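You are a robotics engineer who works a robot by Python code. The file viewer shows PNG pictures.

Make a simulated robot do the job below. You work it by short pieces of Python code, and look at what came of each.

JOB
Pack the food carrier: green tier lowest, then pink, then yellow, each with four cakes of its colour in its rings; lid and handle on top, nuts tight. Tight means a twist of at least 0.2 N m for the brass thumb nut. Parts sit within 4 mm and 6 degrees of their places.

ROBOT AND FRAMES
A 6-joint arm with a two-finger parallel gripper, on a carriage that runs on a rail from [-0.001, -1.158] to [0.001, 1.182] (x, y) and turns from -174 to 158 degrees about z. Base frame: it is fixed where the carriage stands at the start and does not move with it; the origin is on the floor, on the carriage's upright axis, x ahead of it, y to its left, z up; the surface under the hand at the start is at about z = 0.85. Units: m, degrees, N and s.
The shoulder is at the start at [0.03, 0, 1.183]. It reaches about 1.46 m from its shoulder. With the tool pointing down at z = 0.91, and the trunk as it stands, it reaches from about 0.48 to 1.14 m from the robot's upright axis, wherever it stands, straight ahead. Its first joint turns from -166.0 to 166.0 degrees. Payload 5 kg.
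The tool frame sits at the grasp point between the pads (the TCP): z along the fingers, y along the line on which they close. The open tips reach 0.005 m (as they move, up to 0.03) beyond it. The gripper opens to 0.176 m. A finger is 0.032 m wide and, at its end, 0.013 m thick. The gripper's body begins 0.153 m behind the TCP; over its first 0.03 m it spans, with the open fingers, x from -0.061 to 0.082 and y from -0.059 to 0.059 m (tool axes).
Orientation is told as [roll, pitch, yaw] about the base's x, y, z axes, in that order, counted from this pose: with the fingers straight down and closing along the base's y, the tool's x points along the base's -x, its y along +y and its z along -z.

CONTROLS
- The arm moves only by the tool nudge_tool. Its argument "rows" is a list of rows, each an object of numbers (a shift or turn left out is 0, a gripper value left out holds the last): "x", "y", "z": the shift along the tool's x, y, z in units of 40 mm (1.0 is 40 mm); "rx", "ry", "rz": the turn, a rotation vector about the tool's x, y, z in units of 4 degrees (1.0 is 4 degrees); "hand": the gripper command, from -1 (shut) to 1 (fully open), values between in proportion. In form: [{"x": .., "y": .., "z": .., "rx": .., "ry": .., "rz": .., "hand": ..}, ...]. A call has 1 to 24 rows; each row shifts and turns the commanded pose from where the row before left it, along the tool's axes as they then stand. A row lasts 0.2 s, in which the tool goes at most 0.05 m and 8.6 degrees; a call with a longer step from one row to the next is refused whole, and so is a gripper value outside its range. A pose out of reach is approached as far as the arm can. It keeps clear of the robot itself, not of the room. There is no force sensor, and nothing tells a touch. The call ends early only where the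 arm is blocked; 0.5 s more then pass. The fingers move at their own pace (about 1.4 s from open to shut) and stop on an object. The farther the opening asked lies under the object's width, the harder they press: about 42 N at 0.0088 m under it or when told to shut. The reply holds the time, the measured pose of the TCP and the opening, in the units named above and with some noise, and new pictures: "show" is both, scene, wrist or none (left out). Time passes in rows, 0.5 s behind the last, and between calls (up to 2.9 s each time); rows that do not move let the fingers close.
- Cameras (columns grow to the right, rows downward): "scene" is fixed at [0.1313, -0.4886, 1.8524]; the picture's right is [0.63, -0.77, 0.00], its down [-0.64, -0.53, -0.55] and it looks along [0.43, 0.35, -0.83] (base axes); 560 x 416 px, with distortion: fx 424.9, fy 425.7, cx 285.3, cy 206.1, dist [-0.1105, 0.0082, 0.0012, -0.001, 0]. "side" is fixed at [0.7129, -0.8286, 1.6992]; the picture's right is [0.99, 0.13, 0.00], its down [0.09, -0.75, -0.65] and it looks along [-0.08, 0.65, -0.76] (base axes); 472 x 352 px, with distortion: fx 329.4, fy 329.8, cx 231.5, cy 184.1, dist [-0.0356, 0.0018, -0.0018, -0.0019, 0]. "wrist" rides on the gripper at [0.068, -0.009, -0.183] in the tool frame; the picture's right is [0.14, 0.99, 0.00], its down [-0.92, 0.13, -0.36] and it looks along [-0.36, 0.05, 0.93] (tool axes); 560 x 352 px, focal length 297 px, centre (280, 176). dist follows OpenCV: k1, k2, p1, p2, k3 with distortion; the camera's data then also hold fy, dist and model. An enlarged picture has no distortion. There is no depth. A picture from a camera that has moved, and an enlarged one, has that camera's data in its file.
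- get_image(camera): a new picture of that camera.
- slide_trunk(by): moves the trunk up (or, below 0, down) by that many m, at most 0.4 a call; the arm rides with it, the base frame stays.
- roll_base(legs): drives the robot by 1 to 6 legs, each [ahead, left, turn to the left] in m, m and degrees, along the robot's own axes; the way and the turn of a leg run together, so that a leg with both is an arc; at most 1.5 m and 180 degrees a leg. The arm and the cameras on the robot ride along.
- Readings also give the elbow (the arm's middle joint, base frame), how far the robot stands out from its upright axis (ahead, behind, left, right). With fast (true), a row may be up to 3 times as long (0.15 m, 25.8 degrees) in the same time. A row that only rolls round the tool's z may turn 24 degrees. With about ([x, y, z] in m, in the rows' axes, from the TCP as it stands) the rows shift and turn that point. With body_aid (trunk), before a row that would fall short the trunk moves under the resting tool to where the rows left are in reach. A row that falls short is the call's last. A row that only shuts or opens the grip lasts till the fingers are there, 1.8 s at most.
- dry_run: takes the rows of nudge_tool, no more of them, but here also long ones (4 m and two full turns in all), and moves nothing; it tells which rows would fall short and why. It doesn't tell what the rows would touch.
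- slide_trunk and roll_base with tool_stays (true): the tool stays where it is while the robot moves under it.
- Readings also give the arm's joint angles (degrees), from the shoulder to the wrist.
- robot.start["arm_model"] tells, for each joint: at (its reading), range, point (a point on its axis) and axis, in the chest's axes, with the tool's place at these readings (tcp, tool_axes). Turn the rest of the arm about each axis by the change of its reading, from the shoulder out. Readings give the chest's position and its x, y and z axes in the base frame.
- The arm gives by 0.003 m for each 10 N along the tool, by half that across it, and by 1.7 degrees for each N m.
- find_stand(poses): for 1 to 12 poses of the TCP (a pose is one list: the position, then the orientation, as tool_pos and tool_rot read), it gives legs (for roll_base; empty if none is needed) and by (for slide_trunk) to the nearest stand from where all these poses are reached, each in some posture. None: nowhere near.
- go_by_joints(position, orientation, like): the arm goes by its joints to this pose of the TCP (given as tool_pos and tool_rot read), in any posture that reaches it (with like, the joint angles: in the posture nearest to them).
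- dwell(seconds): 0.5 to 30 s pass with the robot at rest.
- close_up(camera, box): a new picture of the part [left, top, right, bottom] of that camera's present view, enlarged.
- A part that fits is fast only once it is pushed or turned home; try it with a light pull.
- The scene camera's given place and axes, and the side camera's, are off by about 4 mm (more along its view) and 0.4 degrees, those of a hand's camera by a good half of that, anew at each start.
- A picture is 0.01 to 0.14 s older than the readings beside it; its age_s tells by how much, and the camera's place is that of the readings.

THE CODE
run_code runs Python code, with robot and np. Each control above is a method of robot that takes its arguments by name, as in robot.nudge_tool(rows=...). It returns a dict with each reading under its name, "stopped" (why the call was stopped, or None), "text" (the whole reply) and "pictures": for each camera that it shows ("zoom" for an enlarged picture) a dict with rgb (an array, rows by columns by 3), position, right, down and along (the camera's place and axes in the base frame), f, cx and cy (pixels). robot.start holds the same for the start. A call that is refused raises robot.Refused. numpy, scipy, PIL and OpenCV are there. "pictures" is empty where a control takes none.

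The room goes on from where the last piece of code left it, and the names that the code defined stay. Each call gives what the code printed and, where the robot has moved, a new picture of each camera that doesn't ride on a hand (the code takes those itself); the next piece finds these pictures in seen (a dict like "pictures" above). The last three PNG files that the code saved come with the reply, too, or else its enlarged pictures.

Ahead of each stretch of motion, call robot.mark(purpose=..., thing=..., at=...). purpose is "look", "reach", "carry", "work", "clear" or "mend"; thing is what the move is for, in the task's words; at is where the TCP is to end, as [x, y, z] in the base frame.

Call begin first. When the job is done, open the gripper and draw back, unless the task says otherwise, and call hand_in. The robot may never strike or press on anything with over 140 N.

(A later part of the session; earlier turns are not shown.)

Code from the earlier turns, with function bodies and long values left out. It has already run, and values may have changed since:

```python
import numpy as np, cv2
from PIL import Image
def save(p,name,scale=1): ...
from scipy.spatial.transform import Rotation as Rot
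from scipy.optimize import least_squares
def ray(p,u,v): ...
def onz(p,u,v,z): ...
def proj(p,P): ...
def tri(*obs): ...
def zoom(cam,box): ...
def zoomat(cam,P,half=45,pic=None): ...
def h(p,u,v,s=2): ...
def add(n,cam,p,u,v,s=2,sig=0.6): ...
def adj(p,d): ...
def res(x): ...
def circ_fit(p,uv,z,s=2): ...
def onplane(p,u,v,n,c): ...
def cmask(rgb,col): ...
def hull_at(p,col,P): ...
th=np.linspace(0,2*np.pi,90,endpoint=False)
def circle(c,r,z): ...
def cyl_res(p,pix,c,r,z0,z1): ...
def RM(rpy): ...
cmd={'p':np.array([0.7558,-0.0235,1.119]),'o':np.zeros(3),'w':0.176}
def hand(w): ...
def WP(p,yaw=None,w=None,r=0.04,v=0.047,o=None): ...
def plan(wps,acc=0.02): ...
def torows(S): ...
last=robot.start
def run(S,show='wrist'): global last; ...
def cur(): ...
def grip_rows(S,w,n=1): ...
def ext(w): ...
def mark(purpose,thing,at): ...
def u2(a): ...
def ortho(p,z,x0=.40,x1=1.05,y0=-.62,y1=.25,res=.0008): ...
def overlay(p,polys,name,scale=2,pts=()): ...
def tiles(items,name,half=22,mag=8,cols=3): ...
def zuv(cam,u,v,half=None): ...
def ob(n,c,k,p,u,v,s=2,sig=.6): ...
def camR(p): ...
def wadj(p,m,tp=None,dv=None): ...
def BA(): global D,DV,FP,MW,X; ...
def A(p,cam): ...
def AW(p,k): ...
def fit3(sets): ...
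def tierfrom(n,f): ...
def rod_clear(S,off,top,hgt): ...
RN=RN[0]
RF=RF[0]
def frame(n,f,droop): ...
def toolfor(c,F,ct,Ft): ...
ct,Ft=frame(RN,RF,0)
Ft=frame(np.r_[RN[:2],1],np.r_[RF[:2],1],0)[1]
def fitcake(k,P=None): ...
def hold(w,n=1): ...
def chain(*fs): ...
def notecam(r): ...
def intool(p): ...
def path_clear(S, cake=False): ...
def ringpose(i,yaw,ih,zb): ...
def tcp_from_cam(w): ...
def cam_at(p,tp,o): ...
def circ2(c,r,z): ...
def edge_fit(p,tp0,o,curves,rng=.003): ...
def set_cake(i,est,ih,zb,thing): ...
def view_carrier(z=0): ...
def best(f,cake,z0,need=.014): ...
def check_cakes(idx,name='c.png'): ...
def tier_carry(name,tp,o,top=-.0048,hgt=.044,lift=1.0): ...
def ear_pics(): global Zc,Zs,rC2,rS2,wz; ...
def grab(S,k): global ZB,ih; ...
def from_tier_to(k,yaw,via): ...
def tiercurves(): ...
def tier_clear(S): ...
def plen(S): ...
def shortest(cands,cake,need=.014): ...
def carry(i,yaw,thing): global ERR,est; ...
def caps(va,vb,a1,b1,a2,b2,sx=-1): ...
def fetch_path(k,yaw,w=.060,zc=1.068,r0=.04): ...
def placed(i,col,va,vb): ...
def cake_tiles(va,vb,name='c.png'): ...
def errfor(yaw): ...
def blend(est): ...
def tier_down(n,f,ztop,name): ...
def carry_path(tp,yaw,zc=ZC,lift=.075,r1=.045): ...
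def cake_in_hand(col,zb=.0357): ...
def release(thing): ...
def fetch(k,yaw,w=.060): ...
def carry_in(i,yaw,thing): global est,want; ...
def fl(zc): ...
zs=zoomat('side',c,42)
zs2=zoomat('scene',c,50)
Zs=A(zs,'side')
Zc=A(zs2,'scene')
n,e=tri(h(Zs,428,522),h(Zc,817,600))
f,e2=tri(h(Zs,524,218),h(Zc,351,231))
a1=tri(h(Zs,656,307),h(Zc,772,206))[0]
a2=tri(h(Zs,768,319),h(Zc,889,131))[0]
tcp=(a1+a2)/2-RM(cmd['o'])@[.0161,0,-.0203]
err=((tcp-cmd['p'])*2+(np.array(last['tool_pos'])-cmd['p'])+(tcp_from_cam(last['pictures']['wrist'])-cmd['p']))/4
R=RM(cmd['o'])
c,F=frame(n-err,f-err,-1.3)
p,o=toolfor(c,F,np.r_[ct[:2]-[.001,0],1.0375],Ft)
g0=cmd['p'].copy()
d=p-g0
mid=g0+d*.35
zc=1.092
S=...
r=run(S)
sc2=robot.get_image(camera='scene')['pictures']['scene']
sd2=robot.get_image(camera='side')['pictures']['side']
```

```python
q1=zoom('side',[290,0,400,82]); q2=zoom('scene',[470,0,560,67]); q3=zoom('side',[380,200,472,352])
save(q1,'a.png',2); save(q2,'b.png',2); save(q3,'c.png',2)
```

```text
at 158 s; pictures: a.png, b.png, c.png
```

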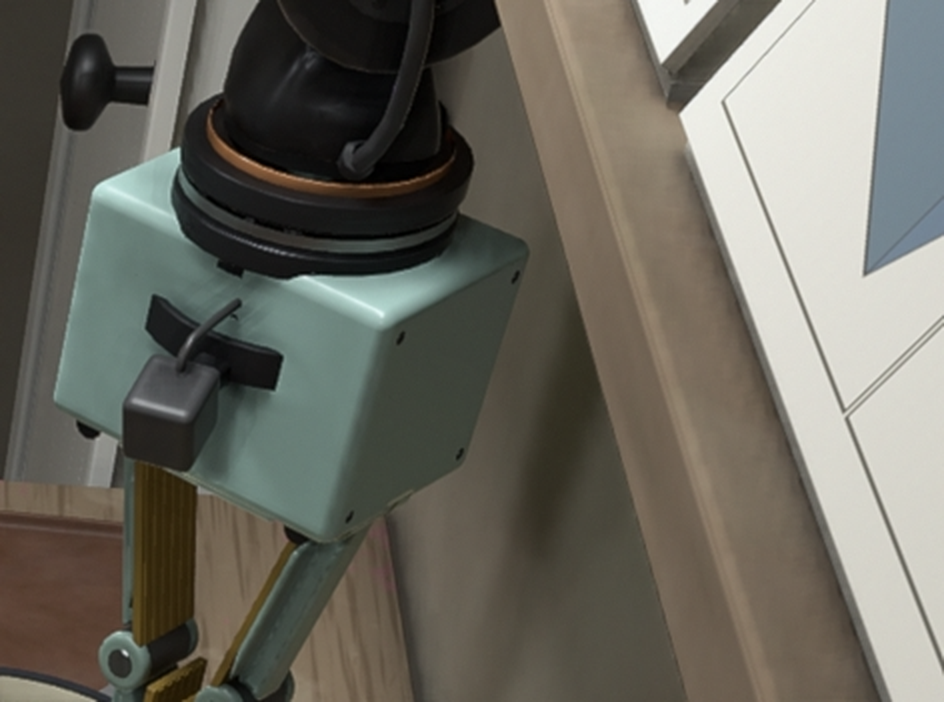

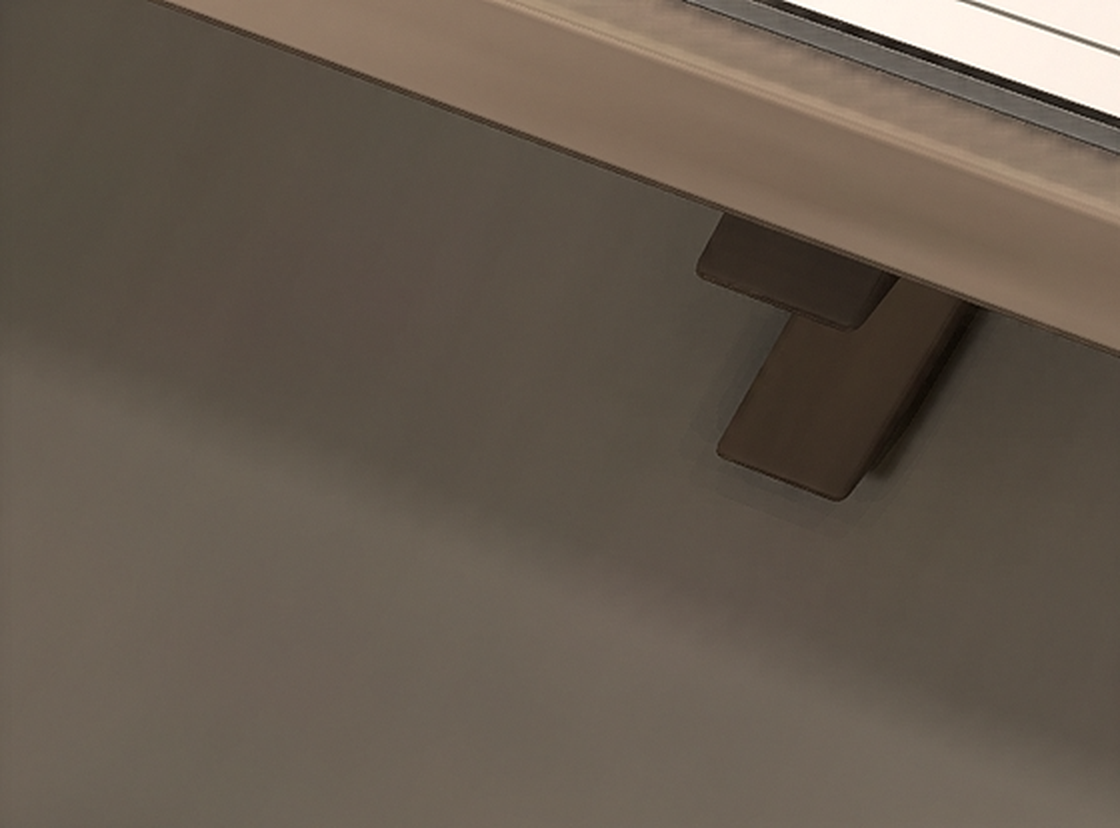

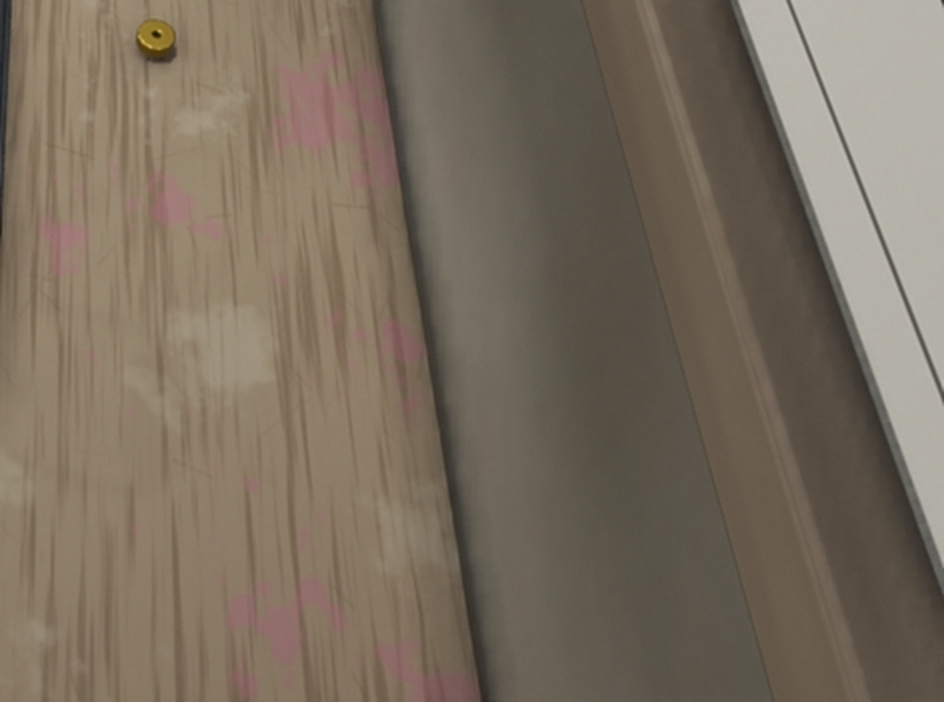

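```python
Q1=A(q1,'side');Q2=A(q2,'scene');Q3=A(q3,'side')
def linefit(L):
    def f(x):
        P=np.array([x[0],0,x[1]]); d=np.array([x[2],1,0]); r=[]
        for p,u,v in L:
            o,w=ray(p,u/2,v/2); nn=np.cross(d,w); r.append((P-o)@nn/np.linalg.norm(nn)*1000)
        return r
    so=least_squares(f,[.93,1.35,0],x_scale=.01); return so.x,np.round(so.fun,1)
print('bottom',linefit([(Q2,160,4),(Q2,1118,356),(Q1,497,10),(Q1,688,700),(Q3,582,2),(Q3,775,700)]))
print('top',linefit([(Q2,505,0),(Q2,1118,222),(Q1,545,10),(Q1,765,700),(Q3,645,2),(Q3,862,700)]))
print('table back edge',onz(Q3,378/2,10/2,.853),onz(Q3,481/2,700/2,.853))
for uv in [(700,272),(855,329)]: print('bracket',[onplane(Q2,uv[0]/2,uv[1]/2,[1,0,0],x) for x in(.95,.98,1.0)])
for uv in [(718,455),(845,500)]: print('bracket low',[onplane(Q2,uv[0]/2,uv[1]/2,[1,0,0],x) for x in(1.0,1.02)])
print(last['text'])
```

```text
bottom (array([0.8279, 1.502 , 0.0022]), array([ 0.1, -0.1, -0. ,  0.1, -0.1,  0. ]))
top (array([ 0.8261,  1.5183, -0.0013]), array([ 0.3, -0.3, -0.1,  0.2,  0.1, -0.2]))
table back edge [ 1.0475 -0.1258  0.853 ] [ 1.0428 -0.5885  0.853 ]
bracket [array([ 0.95  , -0.3985,  1.4299]), array([ 0.98  , -0.3952,  1.4145]), array([ 1.    , -0.393 ,  1.4042])]
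bracket [array([ 0.95  , -0.4247,  1.43  ]), array([ 0.98  , -0.4224,  1.4145]), array([ 1.    , -0.4208,  1.4042])]
bracket low [array([ 1.    , -0.4112,  1.3756]), array([ 1.02  , -0.4094,  1.3646])]
bracket low [array([ 1.    , -0.4342,  1.3762]), array([ 1.02  , -0.4329,  1.3653])]
clock: 158.2
tool_pos: [0.8457, 0.0849, 1.0891]
tool_rot: [2.1, 0.5, 50.3]
opening: 0.0059
joint angles: [-5.5, 37.2, 0.0, 90.3, 1.5, 54.3, -45.6]
elbow: [0.4557, 0.0415, 1.6726]
joints allow a turn about the tool's z of: [210.0, -120.0]
trunk travel left (down, up): [-0.15, 0.2]
robot x, y, heading: [-0.007, 0.0004, 0.0]
stands out: [0.923, 0.247, 1.413, 1.388]
chest position: [0.0, 0.0012, 1.1823]
chest axes: [[1.0, 0.0008, 0.0], [-0.0008, 1.0, -0.0002], [0.0, 0.0002, 1.0]]
stopped in row 13: the arm was blocked; the commanded pose is now the measured one
at 158 s; pictures: none, as the robot has not moved
```

```python
def wallview(p,x=1.047):
    ys=np.arange(.9,-.8,-.0015); zs_=np.arange(1.55,.85,-.0015); ZZ,YY=np.meshgrid(zs_,ys,indexing='ij')
    uv=proj(p,np.stack([np.full(ZZ.size,x),YY.ravel(),ZZ.ravel()],1)).reshape(*ZZ.shape,2).astype(np.float32)-.5
    im=cv2.remap(np.array(p['rgb']).astype(np.uint8),uv[...,0],uv[...,1],cv2.INTER_LINEAR)
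    im=np.clip((im.astype(float)-40)*2.6,0,255).astype(np.uint8)
    for y in np.arange(-.7,.9,.1): u=int((.9-y)/.0015); cv2.line(im,(u,0),(u,10),(255,0,0)); cv2.putText(im,f'{y:.1f}',(u-12,22),0,.4,(255,0,0))
    for z in np.arange(.9,1.5,.1): v=int((1.55-z)/.0015); cv2.putText(im,f'{z:.1f}',(2,v),0,.4,(255,0,0))
    return im
Image.fromarray(np.vstack([wallview(A(sc2,'scene')),wallview(A(sd2,'side'))])).save('a.png')
print(ray(A(sd2,'side'),349,0), onz(A(sd2,'side'),348,0,1.502), onz(A(sc2,'scene'),497,0,1.502))
# arm model
AM=robot.start['arm_model']
def fk(q,chest=np.array([0,0.0009,1.1824])):
    pts=[np.array(p,float) for p in AM['point']]+[np.array(AM['tcp'],float)]; ax=[np.array(a,float) for a in AM['axis']]
    for i in range(7):
        if np.linalg.norm(ax[i])<.5: continue
        R=Rot.from_rotvec(ax[i]/np.linalg.norm(ax[i])*np.radians(q[i]-AM['at'][i])).as_matrix()
        for j in range(i+1,8): pts[j]=pts[i]+R@(pts[j]-pts[i])
        for j in range(i+1,7): ax[j]=R@ax[j]
    return np.array(pts)+chest,ax
print(fk(last['joint angles'])[0])
```

```text
(array([ 0.712 , -0.8271,  1.7021]), array([ 0.1875,  0.9283, -0.321 ])) [ 0.8273 -0.2486  1.502 ] [ 0.8312 -0.3538  1.502 ]
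[[0.03   0.0009 1.0044]
 [0.03   0.0009 1.1824]
 [0.1473 0.0121 1.3377]
 [0.4566 0.0419 1.6727]
 [0.6027 0.056  1.6166]
 [0.8554 0.0803 1.422 ]
 [0.8531 0.0816 1.3521]
 [0.8443 0.0864 1.0892]]
at 158 s; pictures: a.png
```

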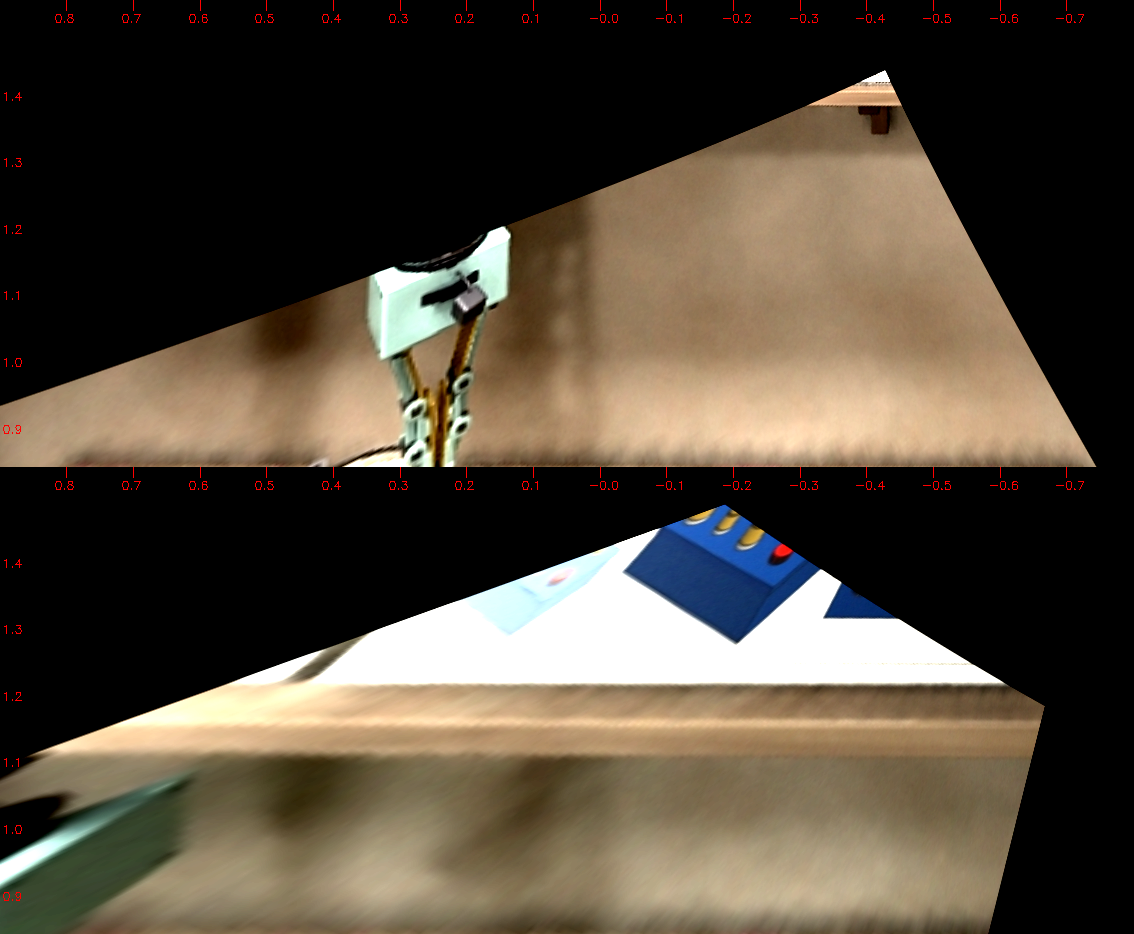

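```python
def fkfull(q,dz):
    P,ax=fk(q,np.array([0,0.0009,1.1824+dz])); R=np.array(AM['tool_axes']).T.astype(float); a=[np.array(x,float) for x in AM['axis']]
    Rt=np.eye(3)
    for i in range(7):
        if np.linalg.norm(a[i])>.5: Rt=Rt@Rot.from_rotvec(a[i]/np.linalg.norm(a[i])*np.radians(q[i]-AM['at'][i])).as_matrix()
    return P,Rt@R
def ik(p,o,dz):
    az=np.degrees(np.arctan2(p[1],p[0])); Rw=RM(o)
    def f(x):
        P,R=fkfull([x[0],x[1],0,*x[2:]],dz); return np.r_[(P[-1]-p)*10,Rot.from_matrix(R@Rw.T).as_rotvec()]
    so=least_squares(f,[-az,37,92,0,50,az-o[2]]); x=so.x; return [x[0],x[1],0,*x[2:]]
def shelf(p,o,dz):
    P,_=fkfull(ik(np.array(p,float),np.array(o,float),dz),dz); W,F4=P[5],P[4]
    T=np.linspace(0,1,60)[:,None]; Q=W+(F4-W)*T
    d=np.hypot(np.maximum(.827-Q[:,0],0),np.maximum(1.501-Q[:,2],0))
    return round(float(d.min()),3),round(float(d[0]),3)
for nm,p_,o_ in [('now',last['tool_pos'],last['tool_rot']),('row12',[.8594,.058,1.092],[1.2,0,47]),('past y3',[.85,.079,1.092],[0,0,0]),('past g4',[.869,.08,1.07],[0,0,0]),('past g4b',[.815,.01,1.105],[0,0,0]),('lid cruise',[.881,.018,1.085],[4,0,43]),('lid hover',[.881,.018,1.056],[4,0,43]),('handle',[.823,.082,1.10],[0,0,43]),('far nut',[.8995,.155,1.075],[0,0,43]),('far nut on',[.8995,.155,1.045],[0,0,43]),('near nut',[.746,.009,1.08],[0,0,43])]:
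    print(nm,[shelf(p_,o_,dz) for dz in(0,-.1,-.15)])
```

```text
now [(0.045, 0.079), (0.056, 0.079), (0.061, 0.079)]
row12 [(0.039, 0.076), (0.051, 0.076), (0.057, 0.076)]
past y3 [(0.046, 0.076), (0.056, 0.076), (0.061, 0.076)]
past g4 [(0.051, 0.098), (0.066, 0.098), (0.073, 0.098)]
past g4b [(0.056, 0.064), (0.061, 0.064), (0.062, 0.064)]
lid cruise [(0.029, 0.084), (0.046, 0.084), (0.054, 0.084)]
lid hover [(0.047, 0.113), (0.067, 0.113), (0.076, 0.113)]
handle [(0.055, 0.068), (0.061, 0.068), (0.064, 0.068)]
far nut [(0.036, 0.093), (0.053, 0.093), (0.062, 0.093)]
far nut on [(0.054, 0.123), (0.074, 0.123), (0.085, 0.123)]
near nut [(0.119, 0.12), (0.12, 0.12), (0.12, 0.12)]
at 158 s; pictures: none, as the robot has not moved
```

```python
mark('mend','lid',last['tool_pos'])
pre=np.array(last['tool_pos'])
r=robot.slide_trunk(by=-0.148,tool_stays=True); last=r; print(r['text'])
w=robot.get_image(camera='wrist')['pictures']['wrist']; print(tcp_from_cam(w)); save(w,'c.png',2)
c=np.array(r['tool_pos'])+RM(r['tool_rot'])@[0,.06,.02]
zs=zoomat('side',c,42); zs2=zoomat('scene',c,50); save(zs,'a.png',2); save(zs2,'b.png',2)
```

```text
clock: 160.8
tool_pos: [0.8452, 0.0854, 1.091]
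tool_rot: [2.3, 0.2, 50.1]
opening: 0.0059
joint angles: [-5.3, 31.6, 0.0, 81.3, 1.7, 68.9, -45.5]
elbow: [0.4071, 0.0356, 1.5644]
trunk travel left (down, up): [-0.002, 0.348]
robot x, y, heading: [-0.007, 0.0005, 0.0]
stands out: [0.923, 0.247, 1.412, 1.388]
chest position: [0.0009, -0.0004, 1.0366]
chest axes: [[1.0, 0.0008, -0.0001], [-0.0008, 1.0, 0.0], [0.0001, 0.0, 1.0]]
[0.8453 0.087  1.0912]
at 161 s; pictures: scene, side, c.png, a.png, b.png
```

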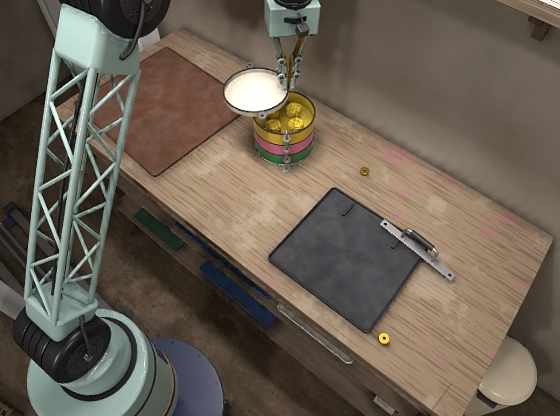

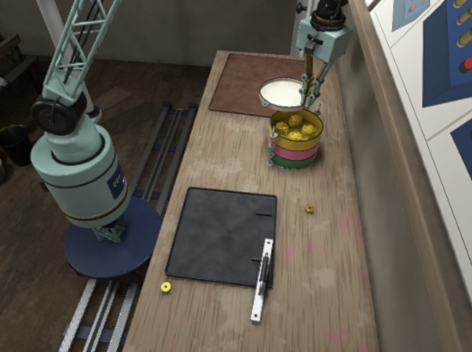

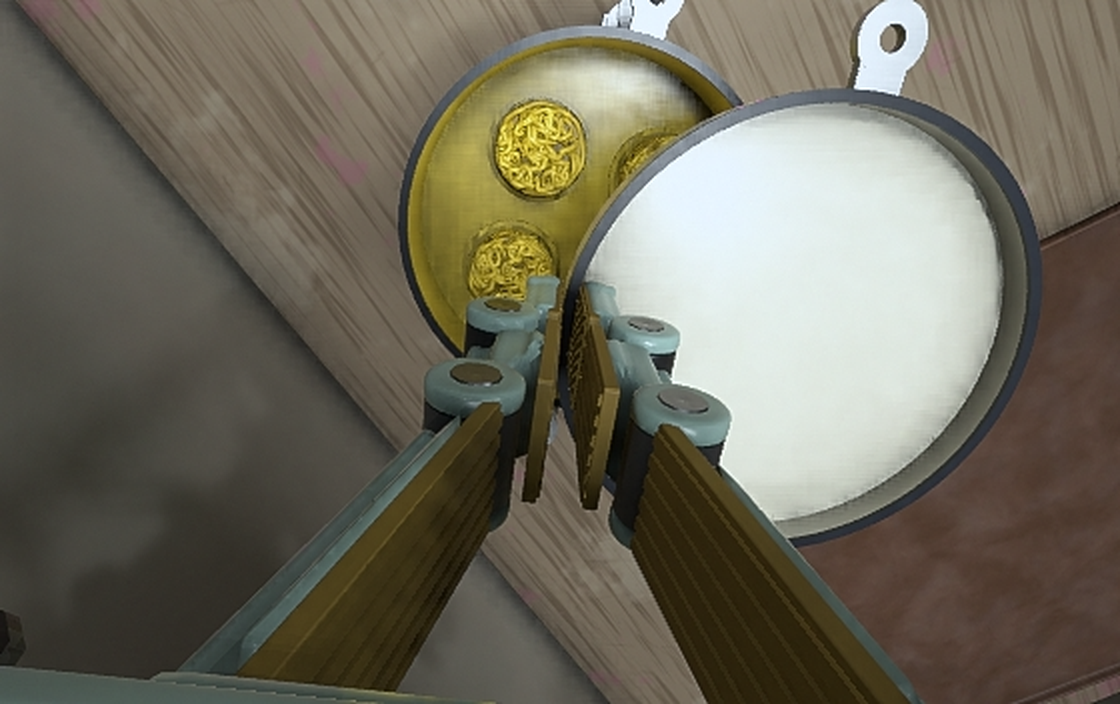

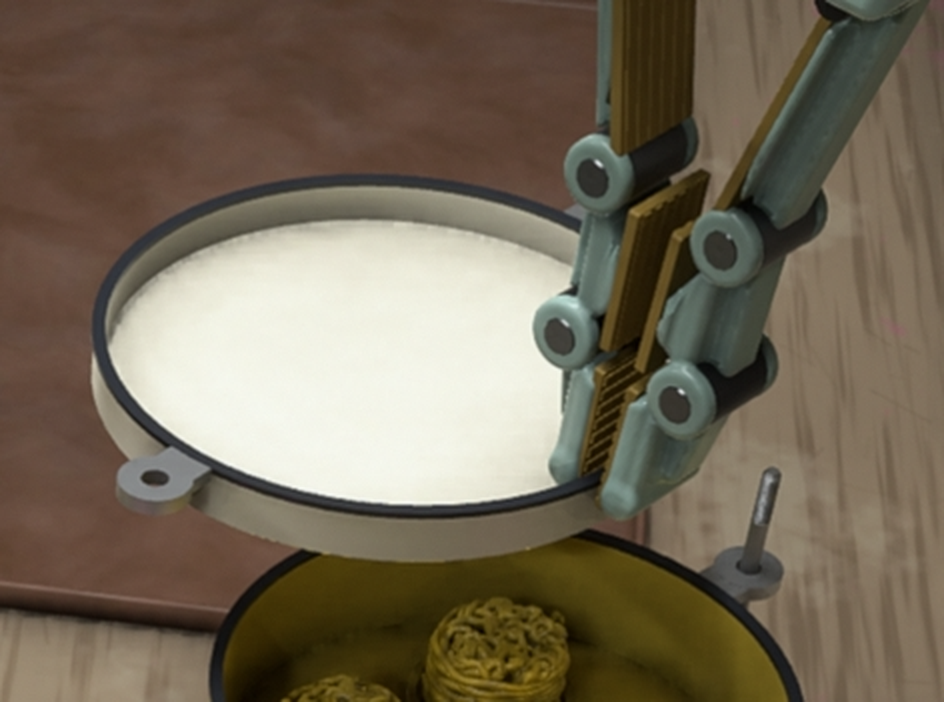

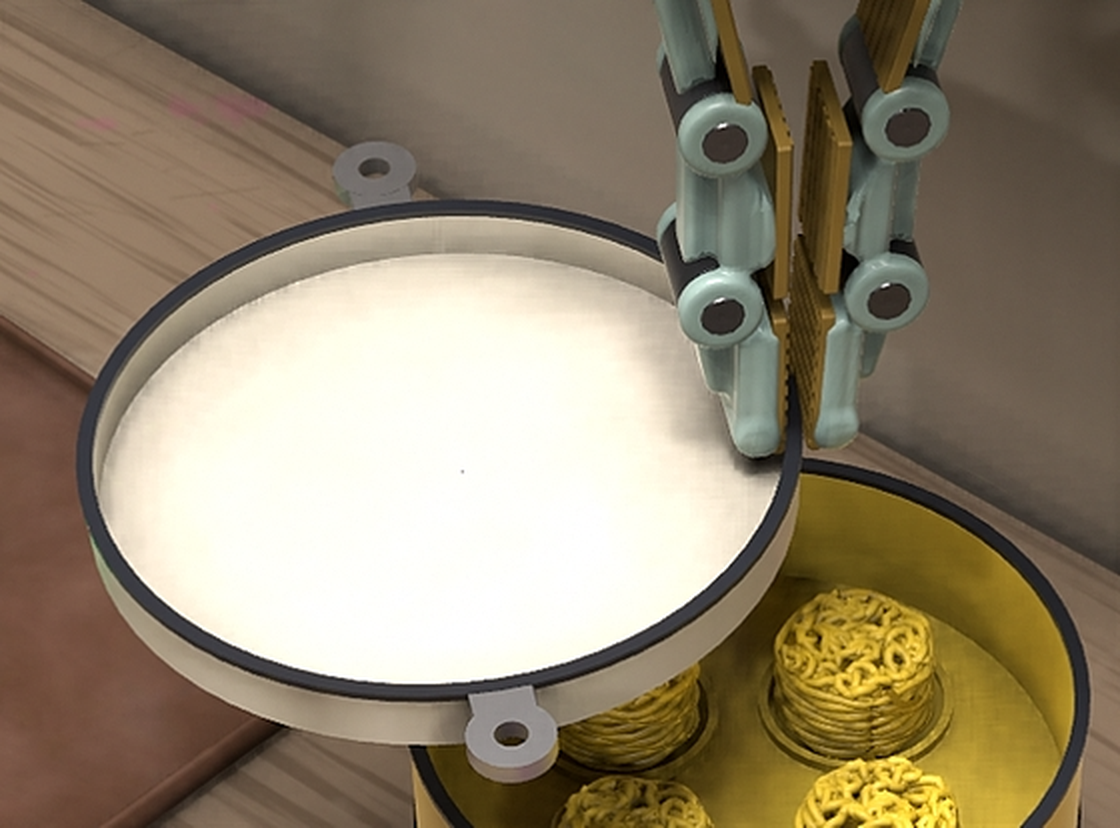

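```python
Zs=A(zs,'side');Zc=A(zs2,'scene')
print('far rod',proj(Zs,RF)*2,'(seen 771,472)')
def lidfit(ears,rims,c0,a0):
    def pose(x): return x[:3],Rot.from_euler('xyz',x[3:],degrees=True).as_matrix()
    def f(x):
        c,F=pose(x); r=[]
        for s,p,u,v in ears: r+=list(proj(p,c+F@[s*.106,0,0])[0]*2-[u,v])
        for rad,p,L in rims:
            P=proj(p,c+np.stack([rad*np.cos(t3),rad*np.sin(t3),0*t3+.0003],1)@F.T)*2
            for q in L: r.append(.5*np.linalg.norm(P-q,axis=1).min())
        return r
    so=least_squares(f,np.r_[c0,-1,0,a0],x_scale=[.001]*3+[.5]*3); print(so.x,np.round(so.fun,1)); return pose(so.x)
t3=np.linspace(0,2*np.pi,3000)
c,F=lidfit([(-1,Zs,155,478),(-1,Zc,511,733),(1,Zc,374,168)],[(.0907,Zc,[(77,460),(470,199),(802,440),(200,264)]),(.0864,Zc,[(420,684),(97,480)]),(.0907,Zs,[(360,174),(93,330)]),(.0864,Zs,[(420,506)])],[.78,.14,1.068],50)
a1=tri(h(Zs,559,337),h(Zc,723,315))[0]; a2=tri(h(Zs,675,405),h(Zc,889,300))[0]
o_now=np.array([2.2,.3,50.2]); tcp=(a1+a2)/2-RM(o_now)@[.0161,0,-.0203]; print(tcp,last['tool_pos'],tcp_from_cam(w))
cmd['p']=(tcp*2+np.array(last['tool_pos'])+tcp_from_cam(w))/4; cmd['o']=o_now
p,o=toolfor(c,F,np.r_[ct[:2]-[.0005,0],1.038],Ft); print(p,o)
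g0=cmd['p'].copy(); zc=p[2]+.02
S=plan([WP([g0[0]+(p[0]-g0[0])*.5,g0[1]+(p[1]-g0[1])*.5,zc],o=(o+o_now)/2,r=.03,v=.02),WP([p[0],p[1],zc],o=o,r=.012,v=.016),WP(p,v=.006)],acc=.006)
print(S); print([shelf(s[:3],s[3:6],-.146) for s in S])
loc=RM(cmd['o']).T@(c-cmd['p']); Fl=RM(cmd['o']).T@F
def lidlow(s):
    R=RM(s[3:6]); P=s[:3]+(loc+np.stack([.09*np.cos(th),.09*np.sin(th),0*th-.018],1)@Fl.T)@R.T; return round(P[:,2].min(),4),round(np.linalg.norm((s[:3]+R@loc-ct)[:2]),4)
print([lidlow(s) for s in S])
```

```text
far rod [[772.2159 470.6994]] (seen 771,472)
[ 0.7771  0.1439  1.071  -0.5753  0.0144 50.7479] [ 0.4  0.5  0.   0.5  0.5 -0.2  0.5  0.2  0.2  1.8  1.6  1.   1.3  0.1  0.8]
[0.8447 0.0859 1.0904] [0.8452, 0.0854, 1.091] [0.8453 0.087  1.0912]
[0.8824 0.0165 1.0569] [ 2.7754  0.2911 43.023 ]
[[ 0.845   0.0861  1.0907  2.2     0.3    50.2     0.    ]
 [ 0.8477  0.081   1.0887  2.242   0.2994 49.6763  0.    ]
 [ 0.8527  0.0718  1.0851  2.3182  0.2982 48.7258  0.    ]
 [ 0.8598  0.0585  1.0807  2.4285  0.2965 47.3502  0.    ]
 [ 0.8674  0.0445  1.0777  2.5443  0.2947 45.9061  0.    ]
 [ 0.8744  0.0313  1.0769  2.6529  0.293  44.5509  0.    ]
 [ 0.8804  0.0202  1.0749  2.7451  0.2916 43.4008  0.    ]
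 [ 0.8823  0.0167  1.0677  2.774   0.2912 43.0401  0.    ]
 [ 0.8824  0.0165  1.062   2.7754  0.2911 43.023   0.    ]
 [ 0.8824  0.0165  1.0569  2.7754  0.2911 43.023   0.    ]]
[(0.06, 0.078), (0.061, 0.08), (0.062, 0.083), (0.063, 0.088), (0.063, 0.091), (0.062, 0.091), (0.062, 0.094), (0.067, 0.101), (0.071, 0.106), (0.075, 0.112)]
[(np.float64(1.0521), np.float64(0.0765)), (np.float64(1.0502), np.float64(0.0709)), (np.float64(1.0468), np.float64(0.0609)), (np.float64(1.0428), np.float64(0.0464)), (np.float64(1.0401), np.float64(0.0311)), (np.float64(1.0396), np.float64(0.0166)), (np.float64(1.0379), np.float64(0.0044)), (np.float64(1.0308), np.float64(0.0006)), (np.float64(1.0251), np.float64(0.0005)), (np.float64(1.02), np.float64(0.0005))]
at 161 s; pictures: none, as the robot has not moved
```

```python
print(robot.dry_run(rows=torows(S))['text'])
mark('carry','lid',[p[0],p[1],1.026])
r=run(S); notecam(r); ear_pics(); print(r['chest position'])
```

```text
every row is in reach
t=163.1 rows=9 pos=[0.8817, 0.0163, 1.0559] err(mm)=[-0.7 -0.2 -1. ] rot=[2.8, 0.1, 43.4] open=0.0059 (cmd 0.0000) stopped=None
[0.0008, -0.0004, 1.0369]
at 163 s; pictures: scene, side, a.png, b.png, c.png
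```

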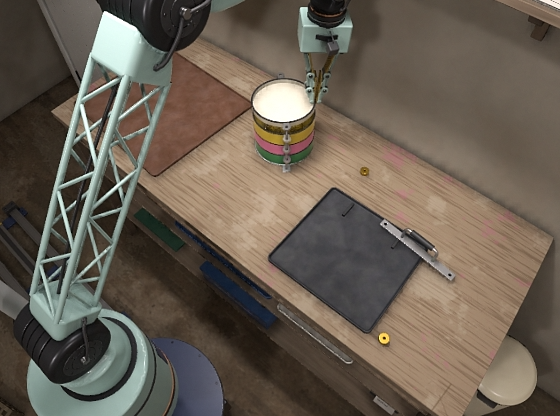

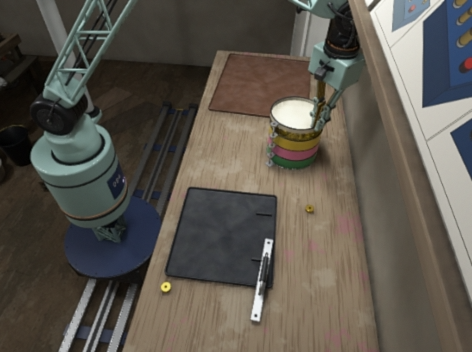

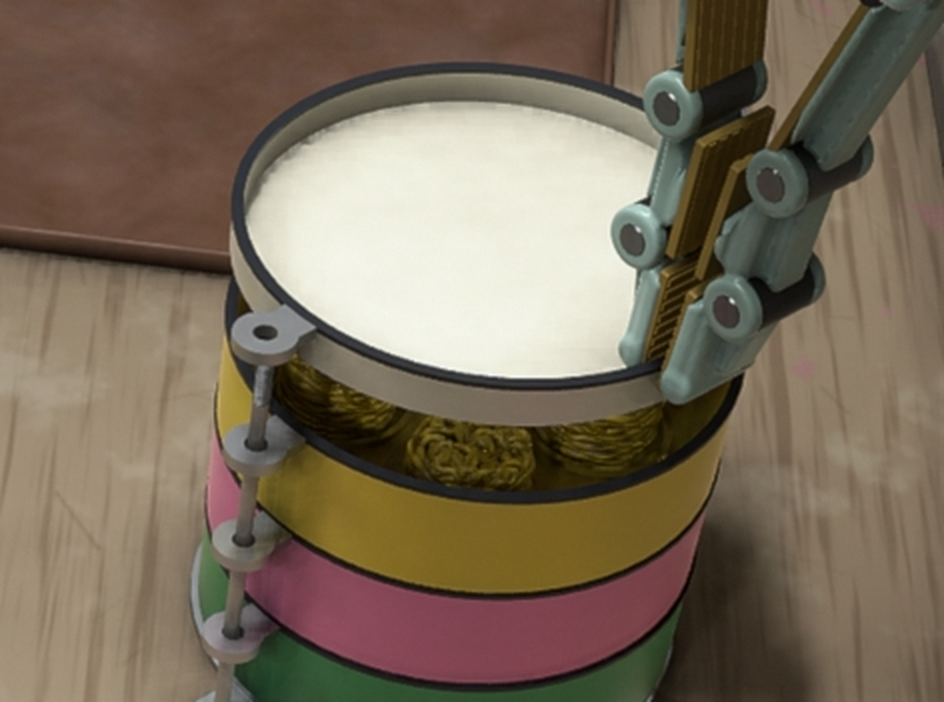

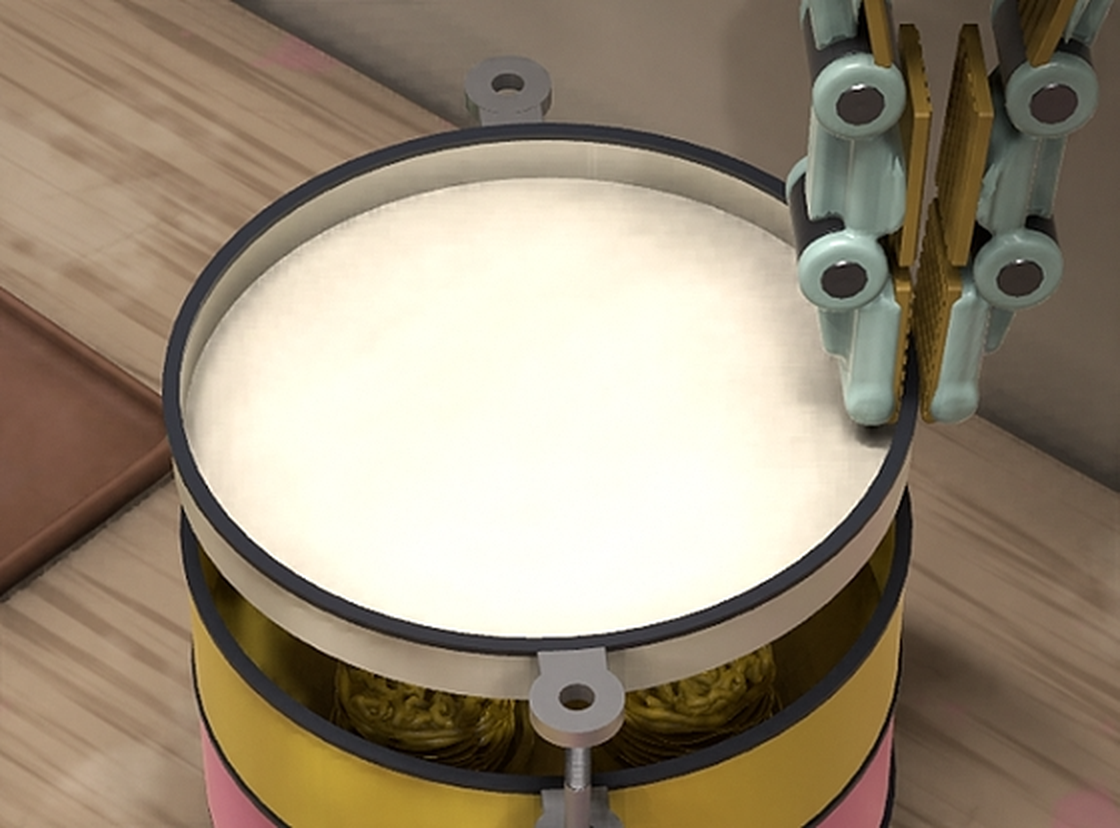

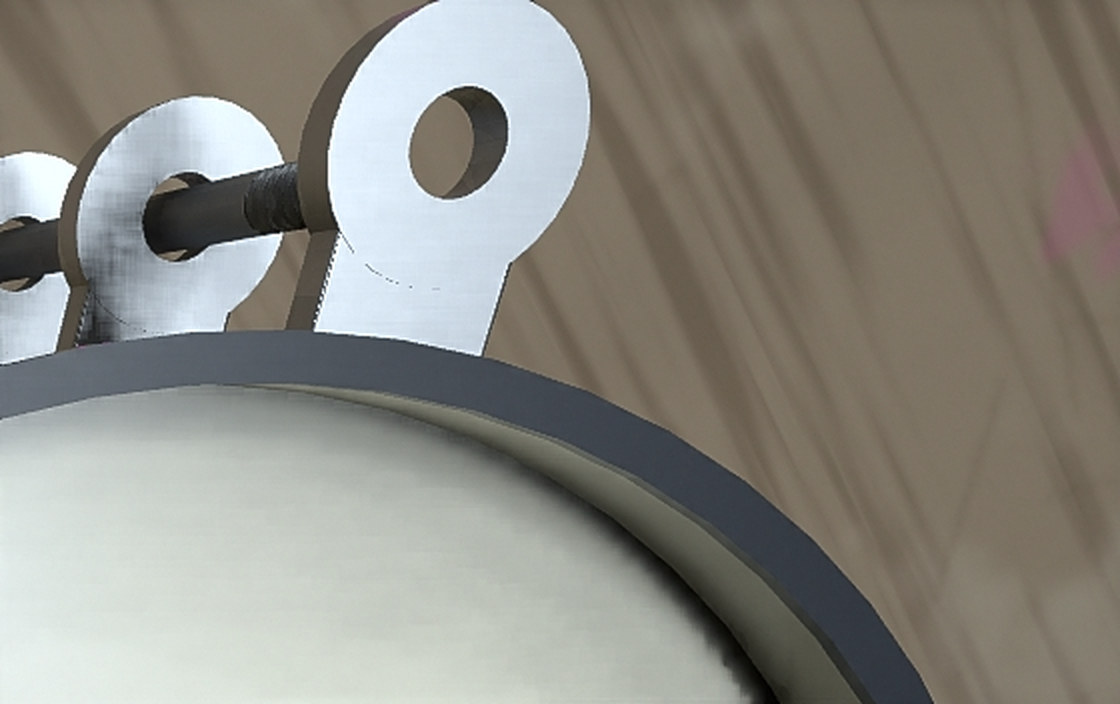

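```python
c,F=lidfit([(-1,Zs,264.5,332),(-1,Zc,576.5,696.5),(1,Zc,507,83.5)],[(.0907,Zc,[(162,405),(560,122),(300,190)]),(.0864,Zc,[(530,638),(183,420),(800,560)]),(.0907,Zs,[(460,61),(232,205)]),(.0864,Zs,[(530,378)])],[.82,.08,1.038],43)
n=c-F@[.106,0,0]; f=c+F@[.106,0,0]; print((n-RN)*1000,(f-RF)*1000)
p,o=toolfor(c,F,np.r_[ct[:2],c[2]-.001],Ft); print(p,o,cmd)
```

```text
[ 0.8205  0.0821  1.0367 -0.7642  0.0317 43.9011] [-0.3  1.1  0.2  0.6  0.6  0.8  0.4  0.4  2.1  1.3  0.   1.6  0.1  0.6  0.8]
[-1.7274 -0.8374 11.5735] [-2.5663  0.0654 11.7248]
[0.8843 0.0163 1.0547] [ 3.54    0.2711 42.6935] {'p': array([0.8824, 0.0165, 1.0569]), 'o': array([ 2.7754,  0.2911, 43.023 ]), 'w': np.float64(0.0)}
at 163 s; pictures: none, as the robot has not moved
```

```python
S=plan([WP(p,o=o,v=.002,r=.0008),WP(p-[0,0,.018],v=.005)]); print([shelf(s[:3],s[3:6],-.146) for s in S[:4]])
r=run(S); notecam(r); ear_pics()
```

```text
[(0.075, 0.112), (0.075, 0.113), (0.075, 0.114), (0.078, 0.117)]
t=164.8 rows=6 pos=[0.884, 0.0164, 1.0348] err(mm)=[-0.3  0.1 -1.9] rot=[3.5, 0.1, 42.9] open=0.0059 (cmd 0.0000) stopped=None
at 165 s; pictures: scene, side, a.png, b.png, c.png
```

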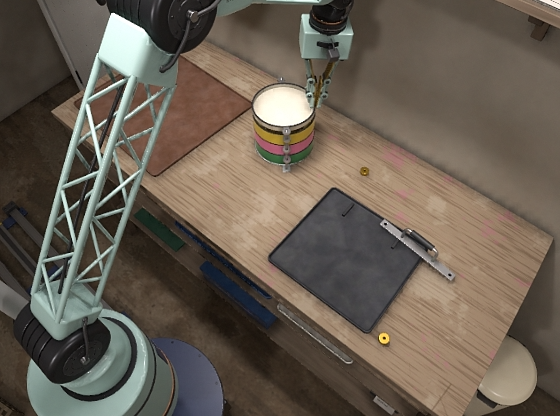

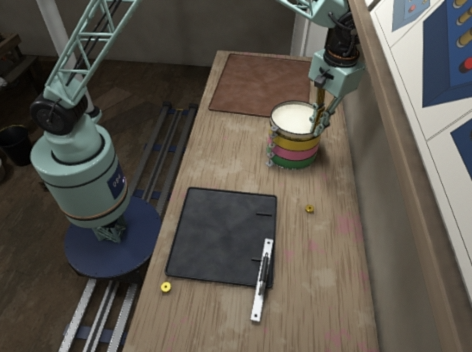

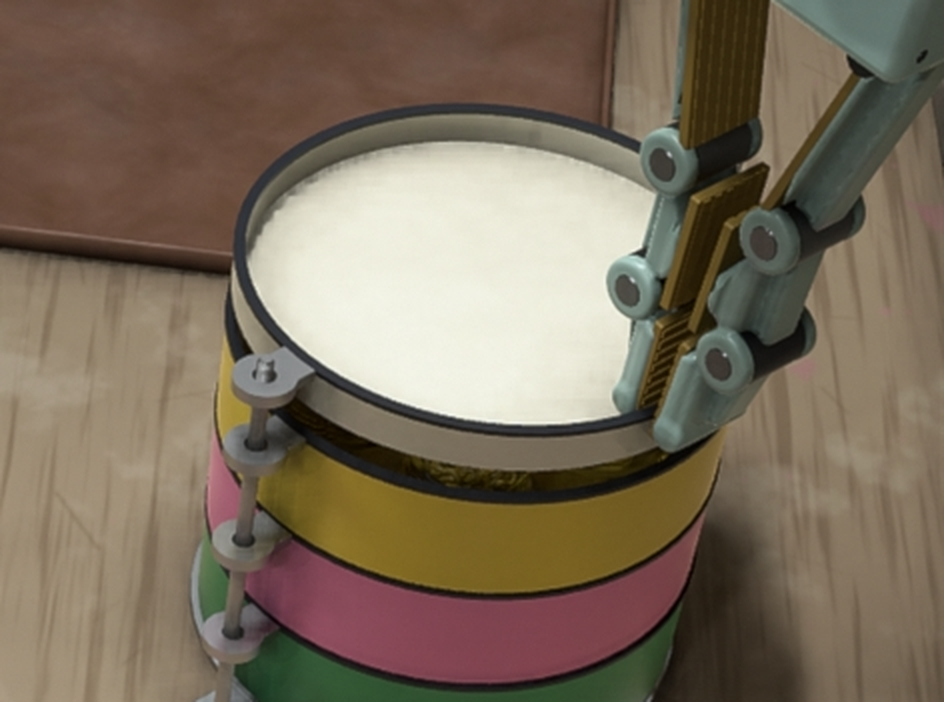

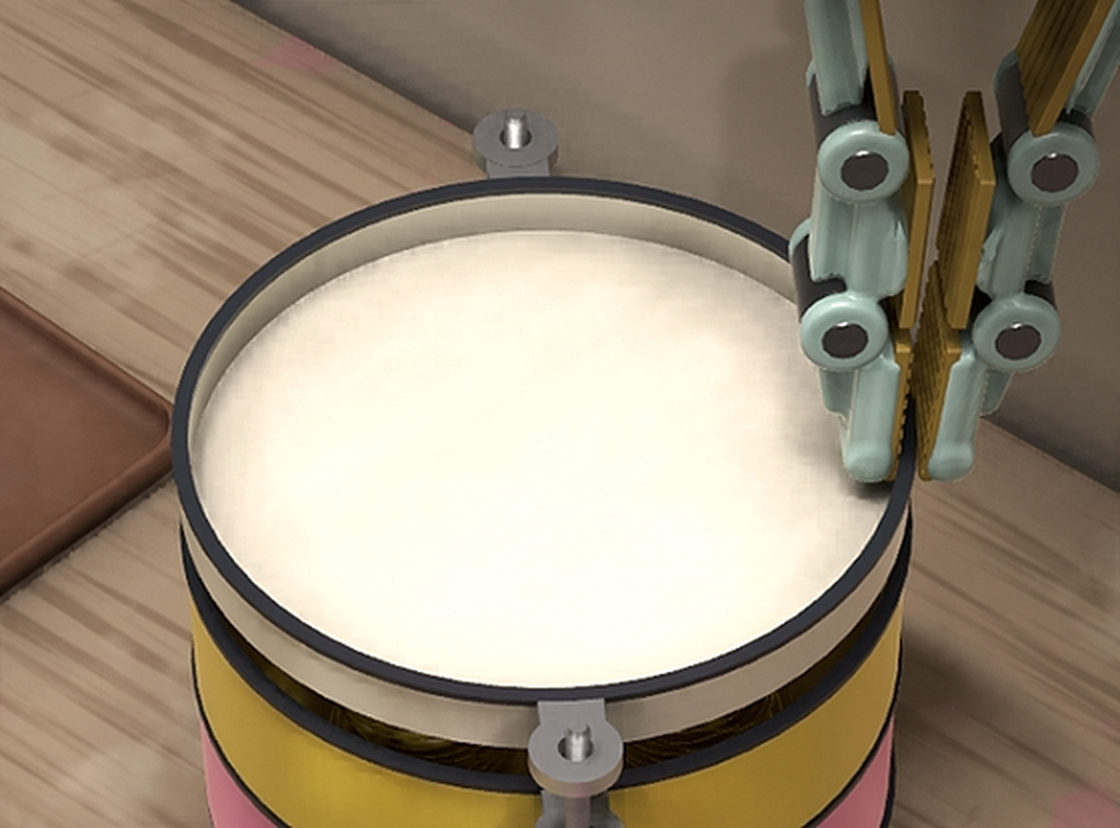

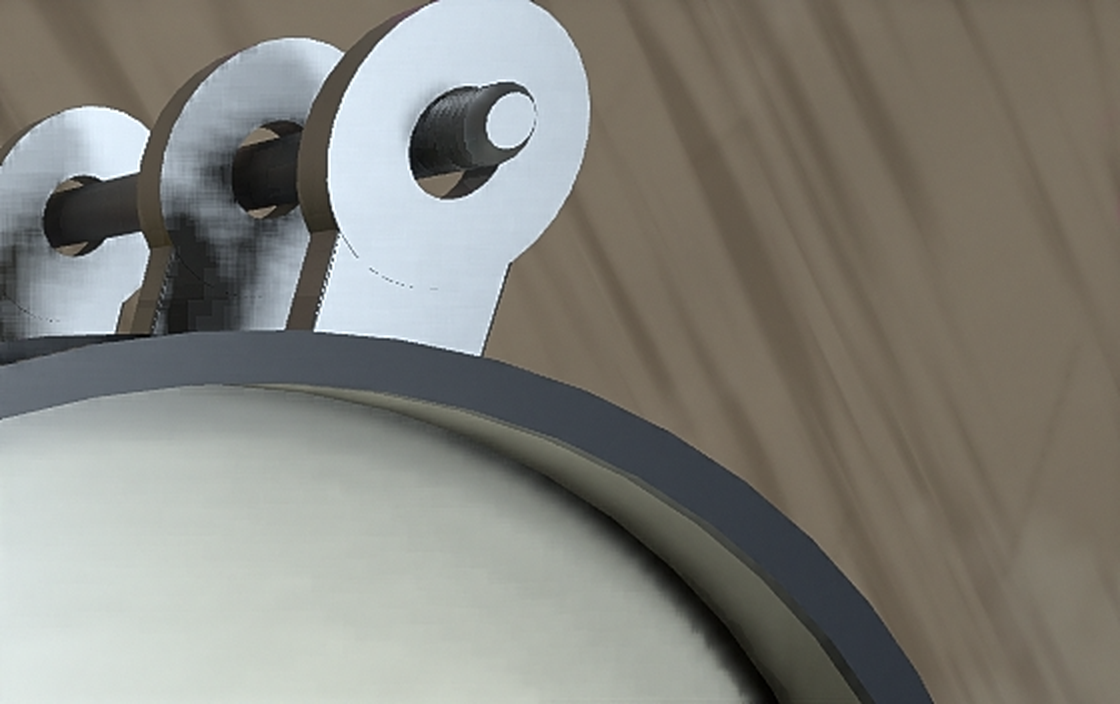

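```python
c,F=lidfit([(-1,Zs,263.5,375.5),(-1,Zc,575,747),(1,Zc,515,136)],[(.0907,Zc,[(172,440),(545,176)]),(.0864,Zc,[(535,688),(189,440)]),(.0907,Zs,[(460,103),(233,250)]),(.0864,Zs,[(530,425)])],[.82,.08,1.018],43)
d=(ct-c)*.7; p=cmd['p']+[d[0],d[1],1.0072-.0005-c[2]]; print(p-cmd['p'])
r=run(plan([WP(p,v=.005)])); ear_pics()
print(proj(Zs,np.r_[RN[:2],1.0072])*2,proj(Zc,[np.r_[RN[:2],1.0072],np.r_[RF[:2],1.0072]])*2)
hA=zoom('scene',[370,205,463,290]); hB=zoom('side',[215,232,310,326]); HA=A(hA,'scene'); HB=A(hB,'side')
h1=tri(h(HA,248,181),h(HB,513.5,79)); h2=tri(h(HA,887,677),h(HB,421,620.5)); print(h1,h2)
def axisfit():
    ed=[(HA,523,237,1),(HA,734,399,1),(HA,484,281,-1),(HA,697,443,-1),(HB,517,188,1),(HB,486,368,1),(HB,475,183,-1),(HB,444,360,-1)]
    dvec=(h1[0]-h2[0]); dvec/=np.linalg.norm(dvec); m=(h1[0]+h2[0])/2; side=np.cross(dvec,[0,0,1]); side/=np.linalg.norm(side); up=np.cross(side,dvec)
    def f(x):
        P=m+side*x[0]+up*x[1]; r=[]
        for p_,u,v,s in ed:
            o_,w_=ray(p_,u/2,v/2); nn=np.cross(dvec,w_); r.append((abs((P-o_)@nn/np.linalg.norm(nn))-x[2])*1000)
        return r
    so=least_squares(f,[0,.044,.007],x_scale=.001); print(so.x,np.round(so.fun,1)); return m+side*so.x[0]+up*so.x[1],dvec
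GC,HD=axisfit(); print(GC,HD,np.degrees(np.arctan2(HD[1],HD[0])),np.degrees(np.arcsin(HD[2])))
tiles([('h1',HA,h1[0]),('h2',HA,h2[0]),('g',HA,GC),('h1',HB,h1[0]),('h2',HB,h2[0]),('g',HB,GC)],'c.png',half=50,mag=4)
```

```text
[ 0.823   0.0831  1.0179  0.1699 -0.1253 43.319 ] [0.4 0.2 0.1 0.8 0.4 0.5 0.7 0.3 1.2 0.3 0.8 0.2 0.9]
[-0.0002 -0.0004 -0.0112]
t=165.6 rows=3 pos=[0.882, 0.0154, 1.0256] err(mm)=[-2.1 -0.5  0.1] rot=[3.5, 0.0, 42.9] open=0.0059 (cmd 0.0000) stopped=None
[[260.588  401.8827]] [[578.0292 780.9829]
 [514.9723 172.3423]]
(array([ 0.7594, -0.3259,  0.8738]), [0.2, 0.2]) (array([ 0.7395, -0.5365,  0.8677]), [0.0, 0.0])
[0.0001 0.0476 0.0075] [ 0.3 -0.1  0.2 -0.   0.1 -0.3 -0.  -0.2]
[ 0.7494 -0.4325  0.9183] [0.0941 0.9951 0.0289] 84.6005429886192 1.6536240407227556
at 166 s; pictures: scene, side, a.png, b.png, c.png
```

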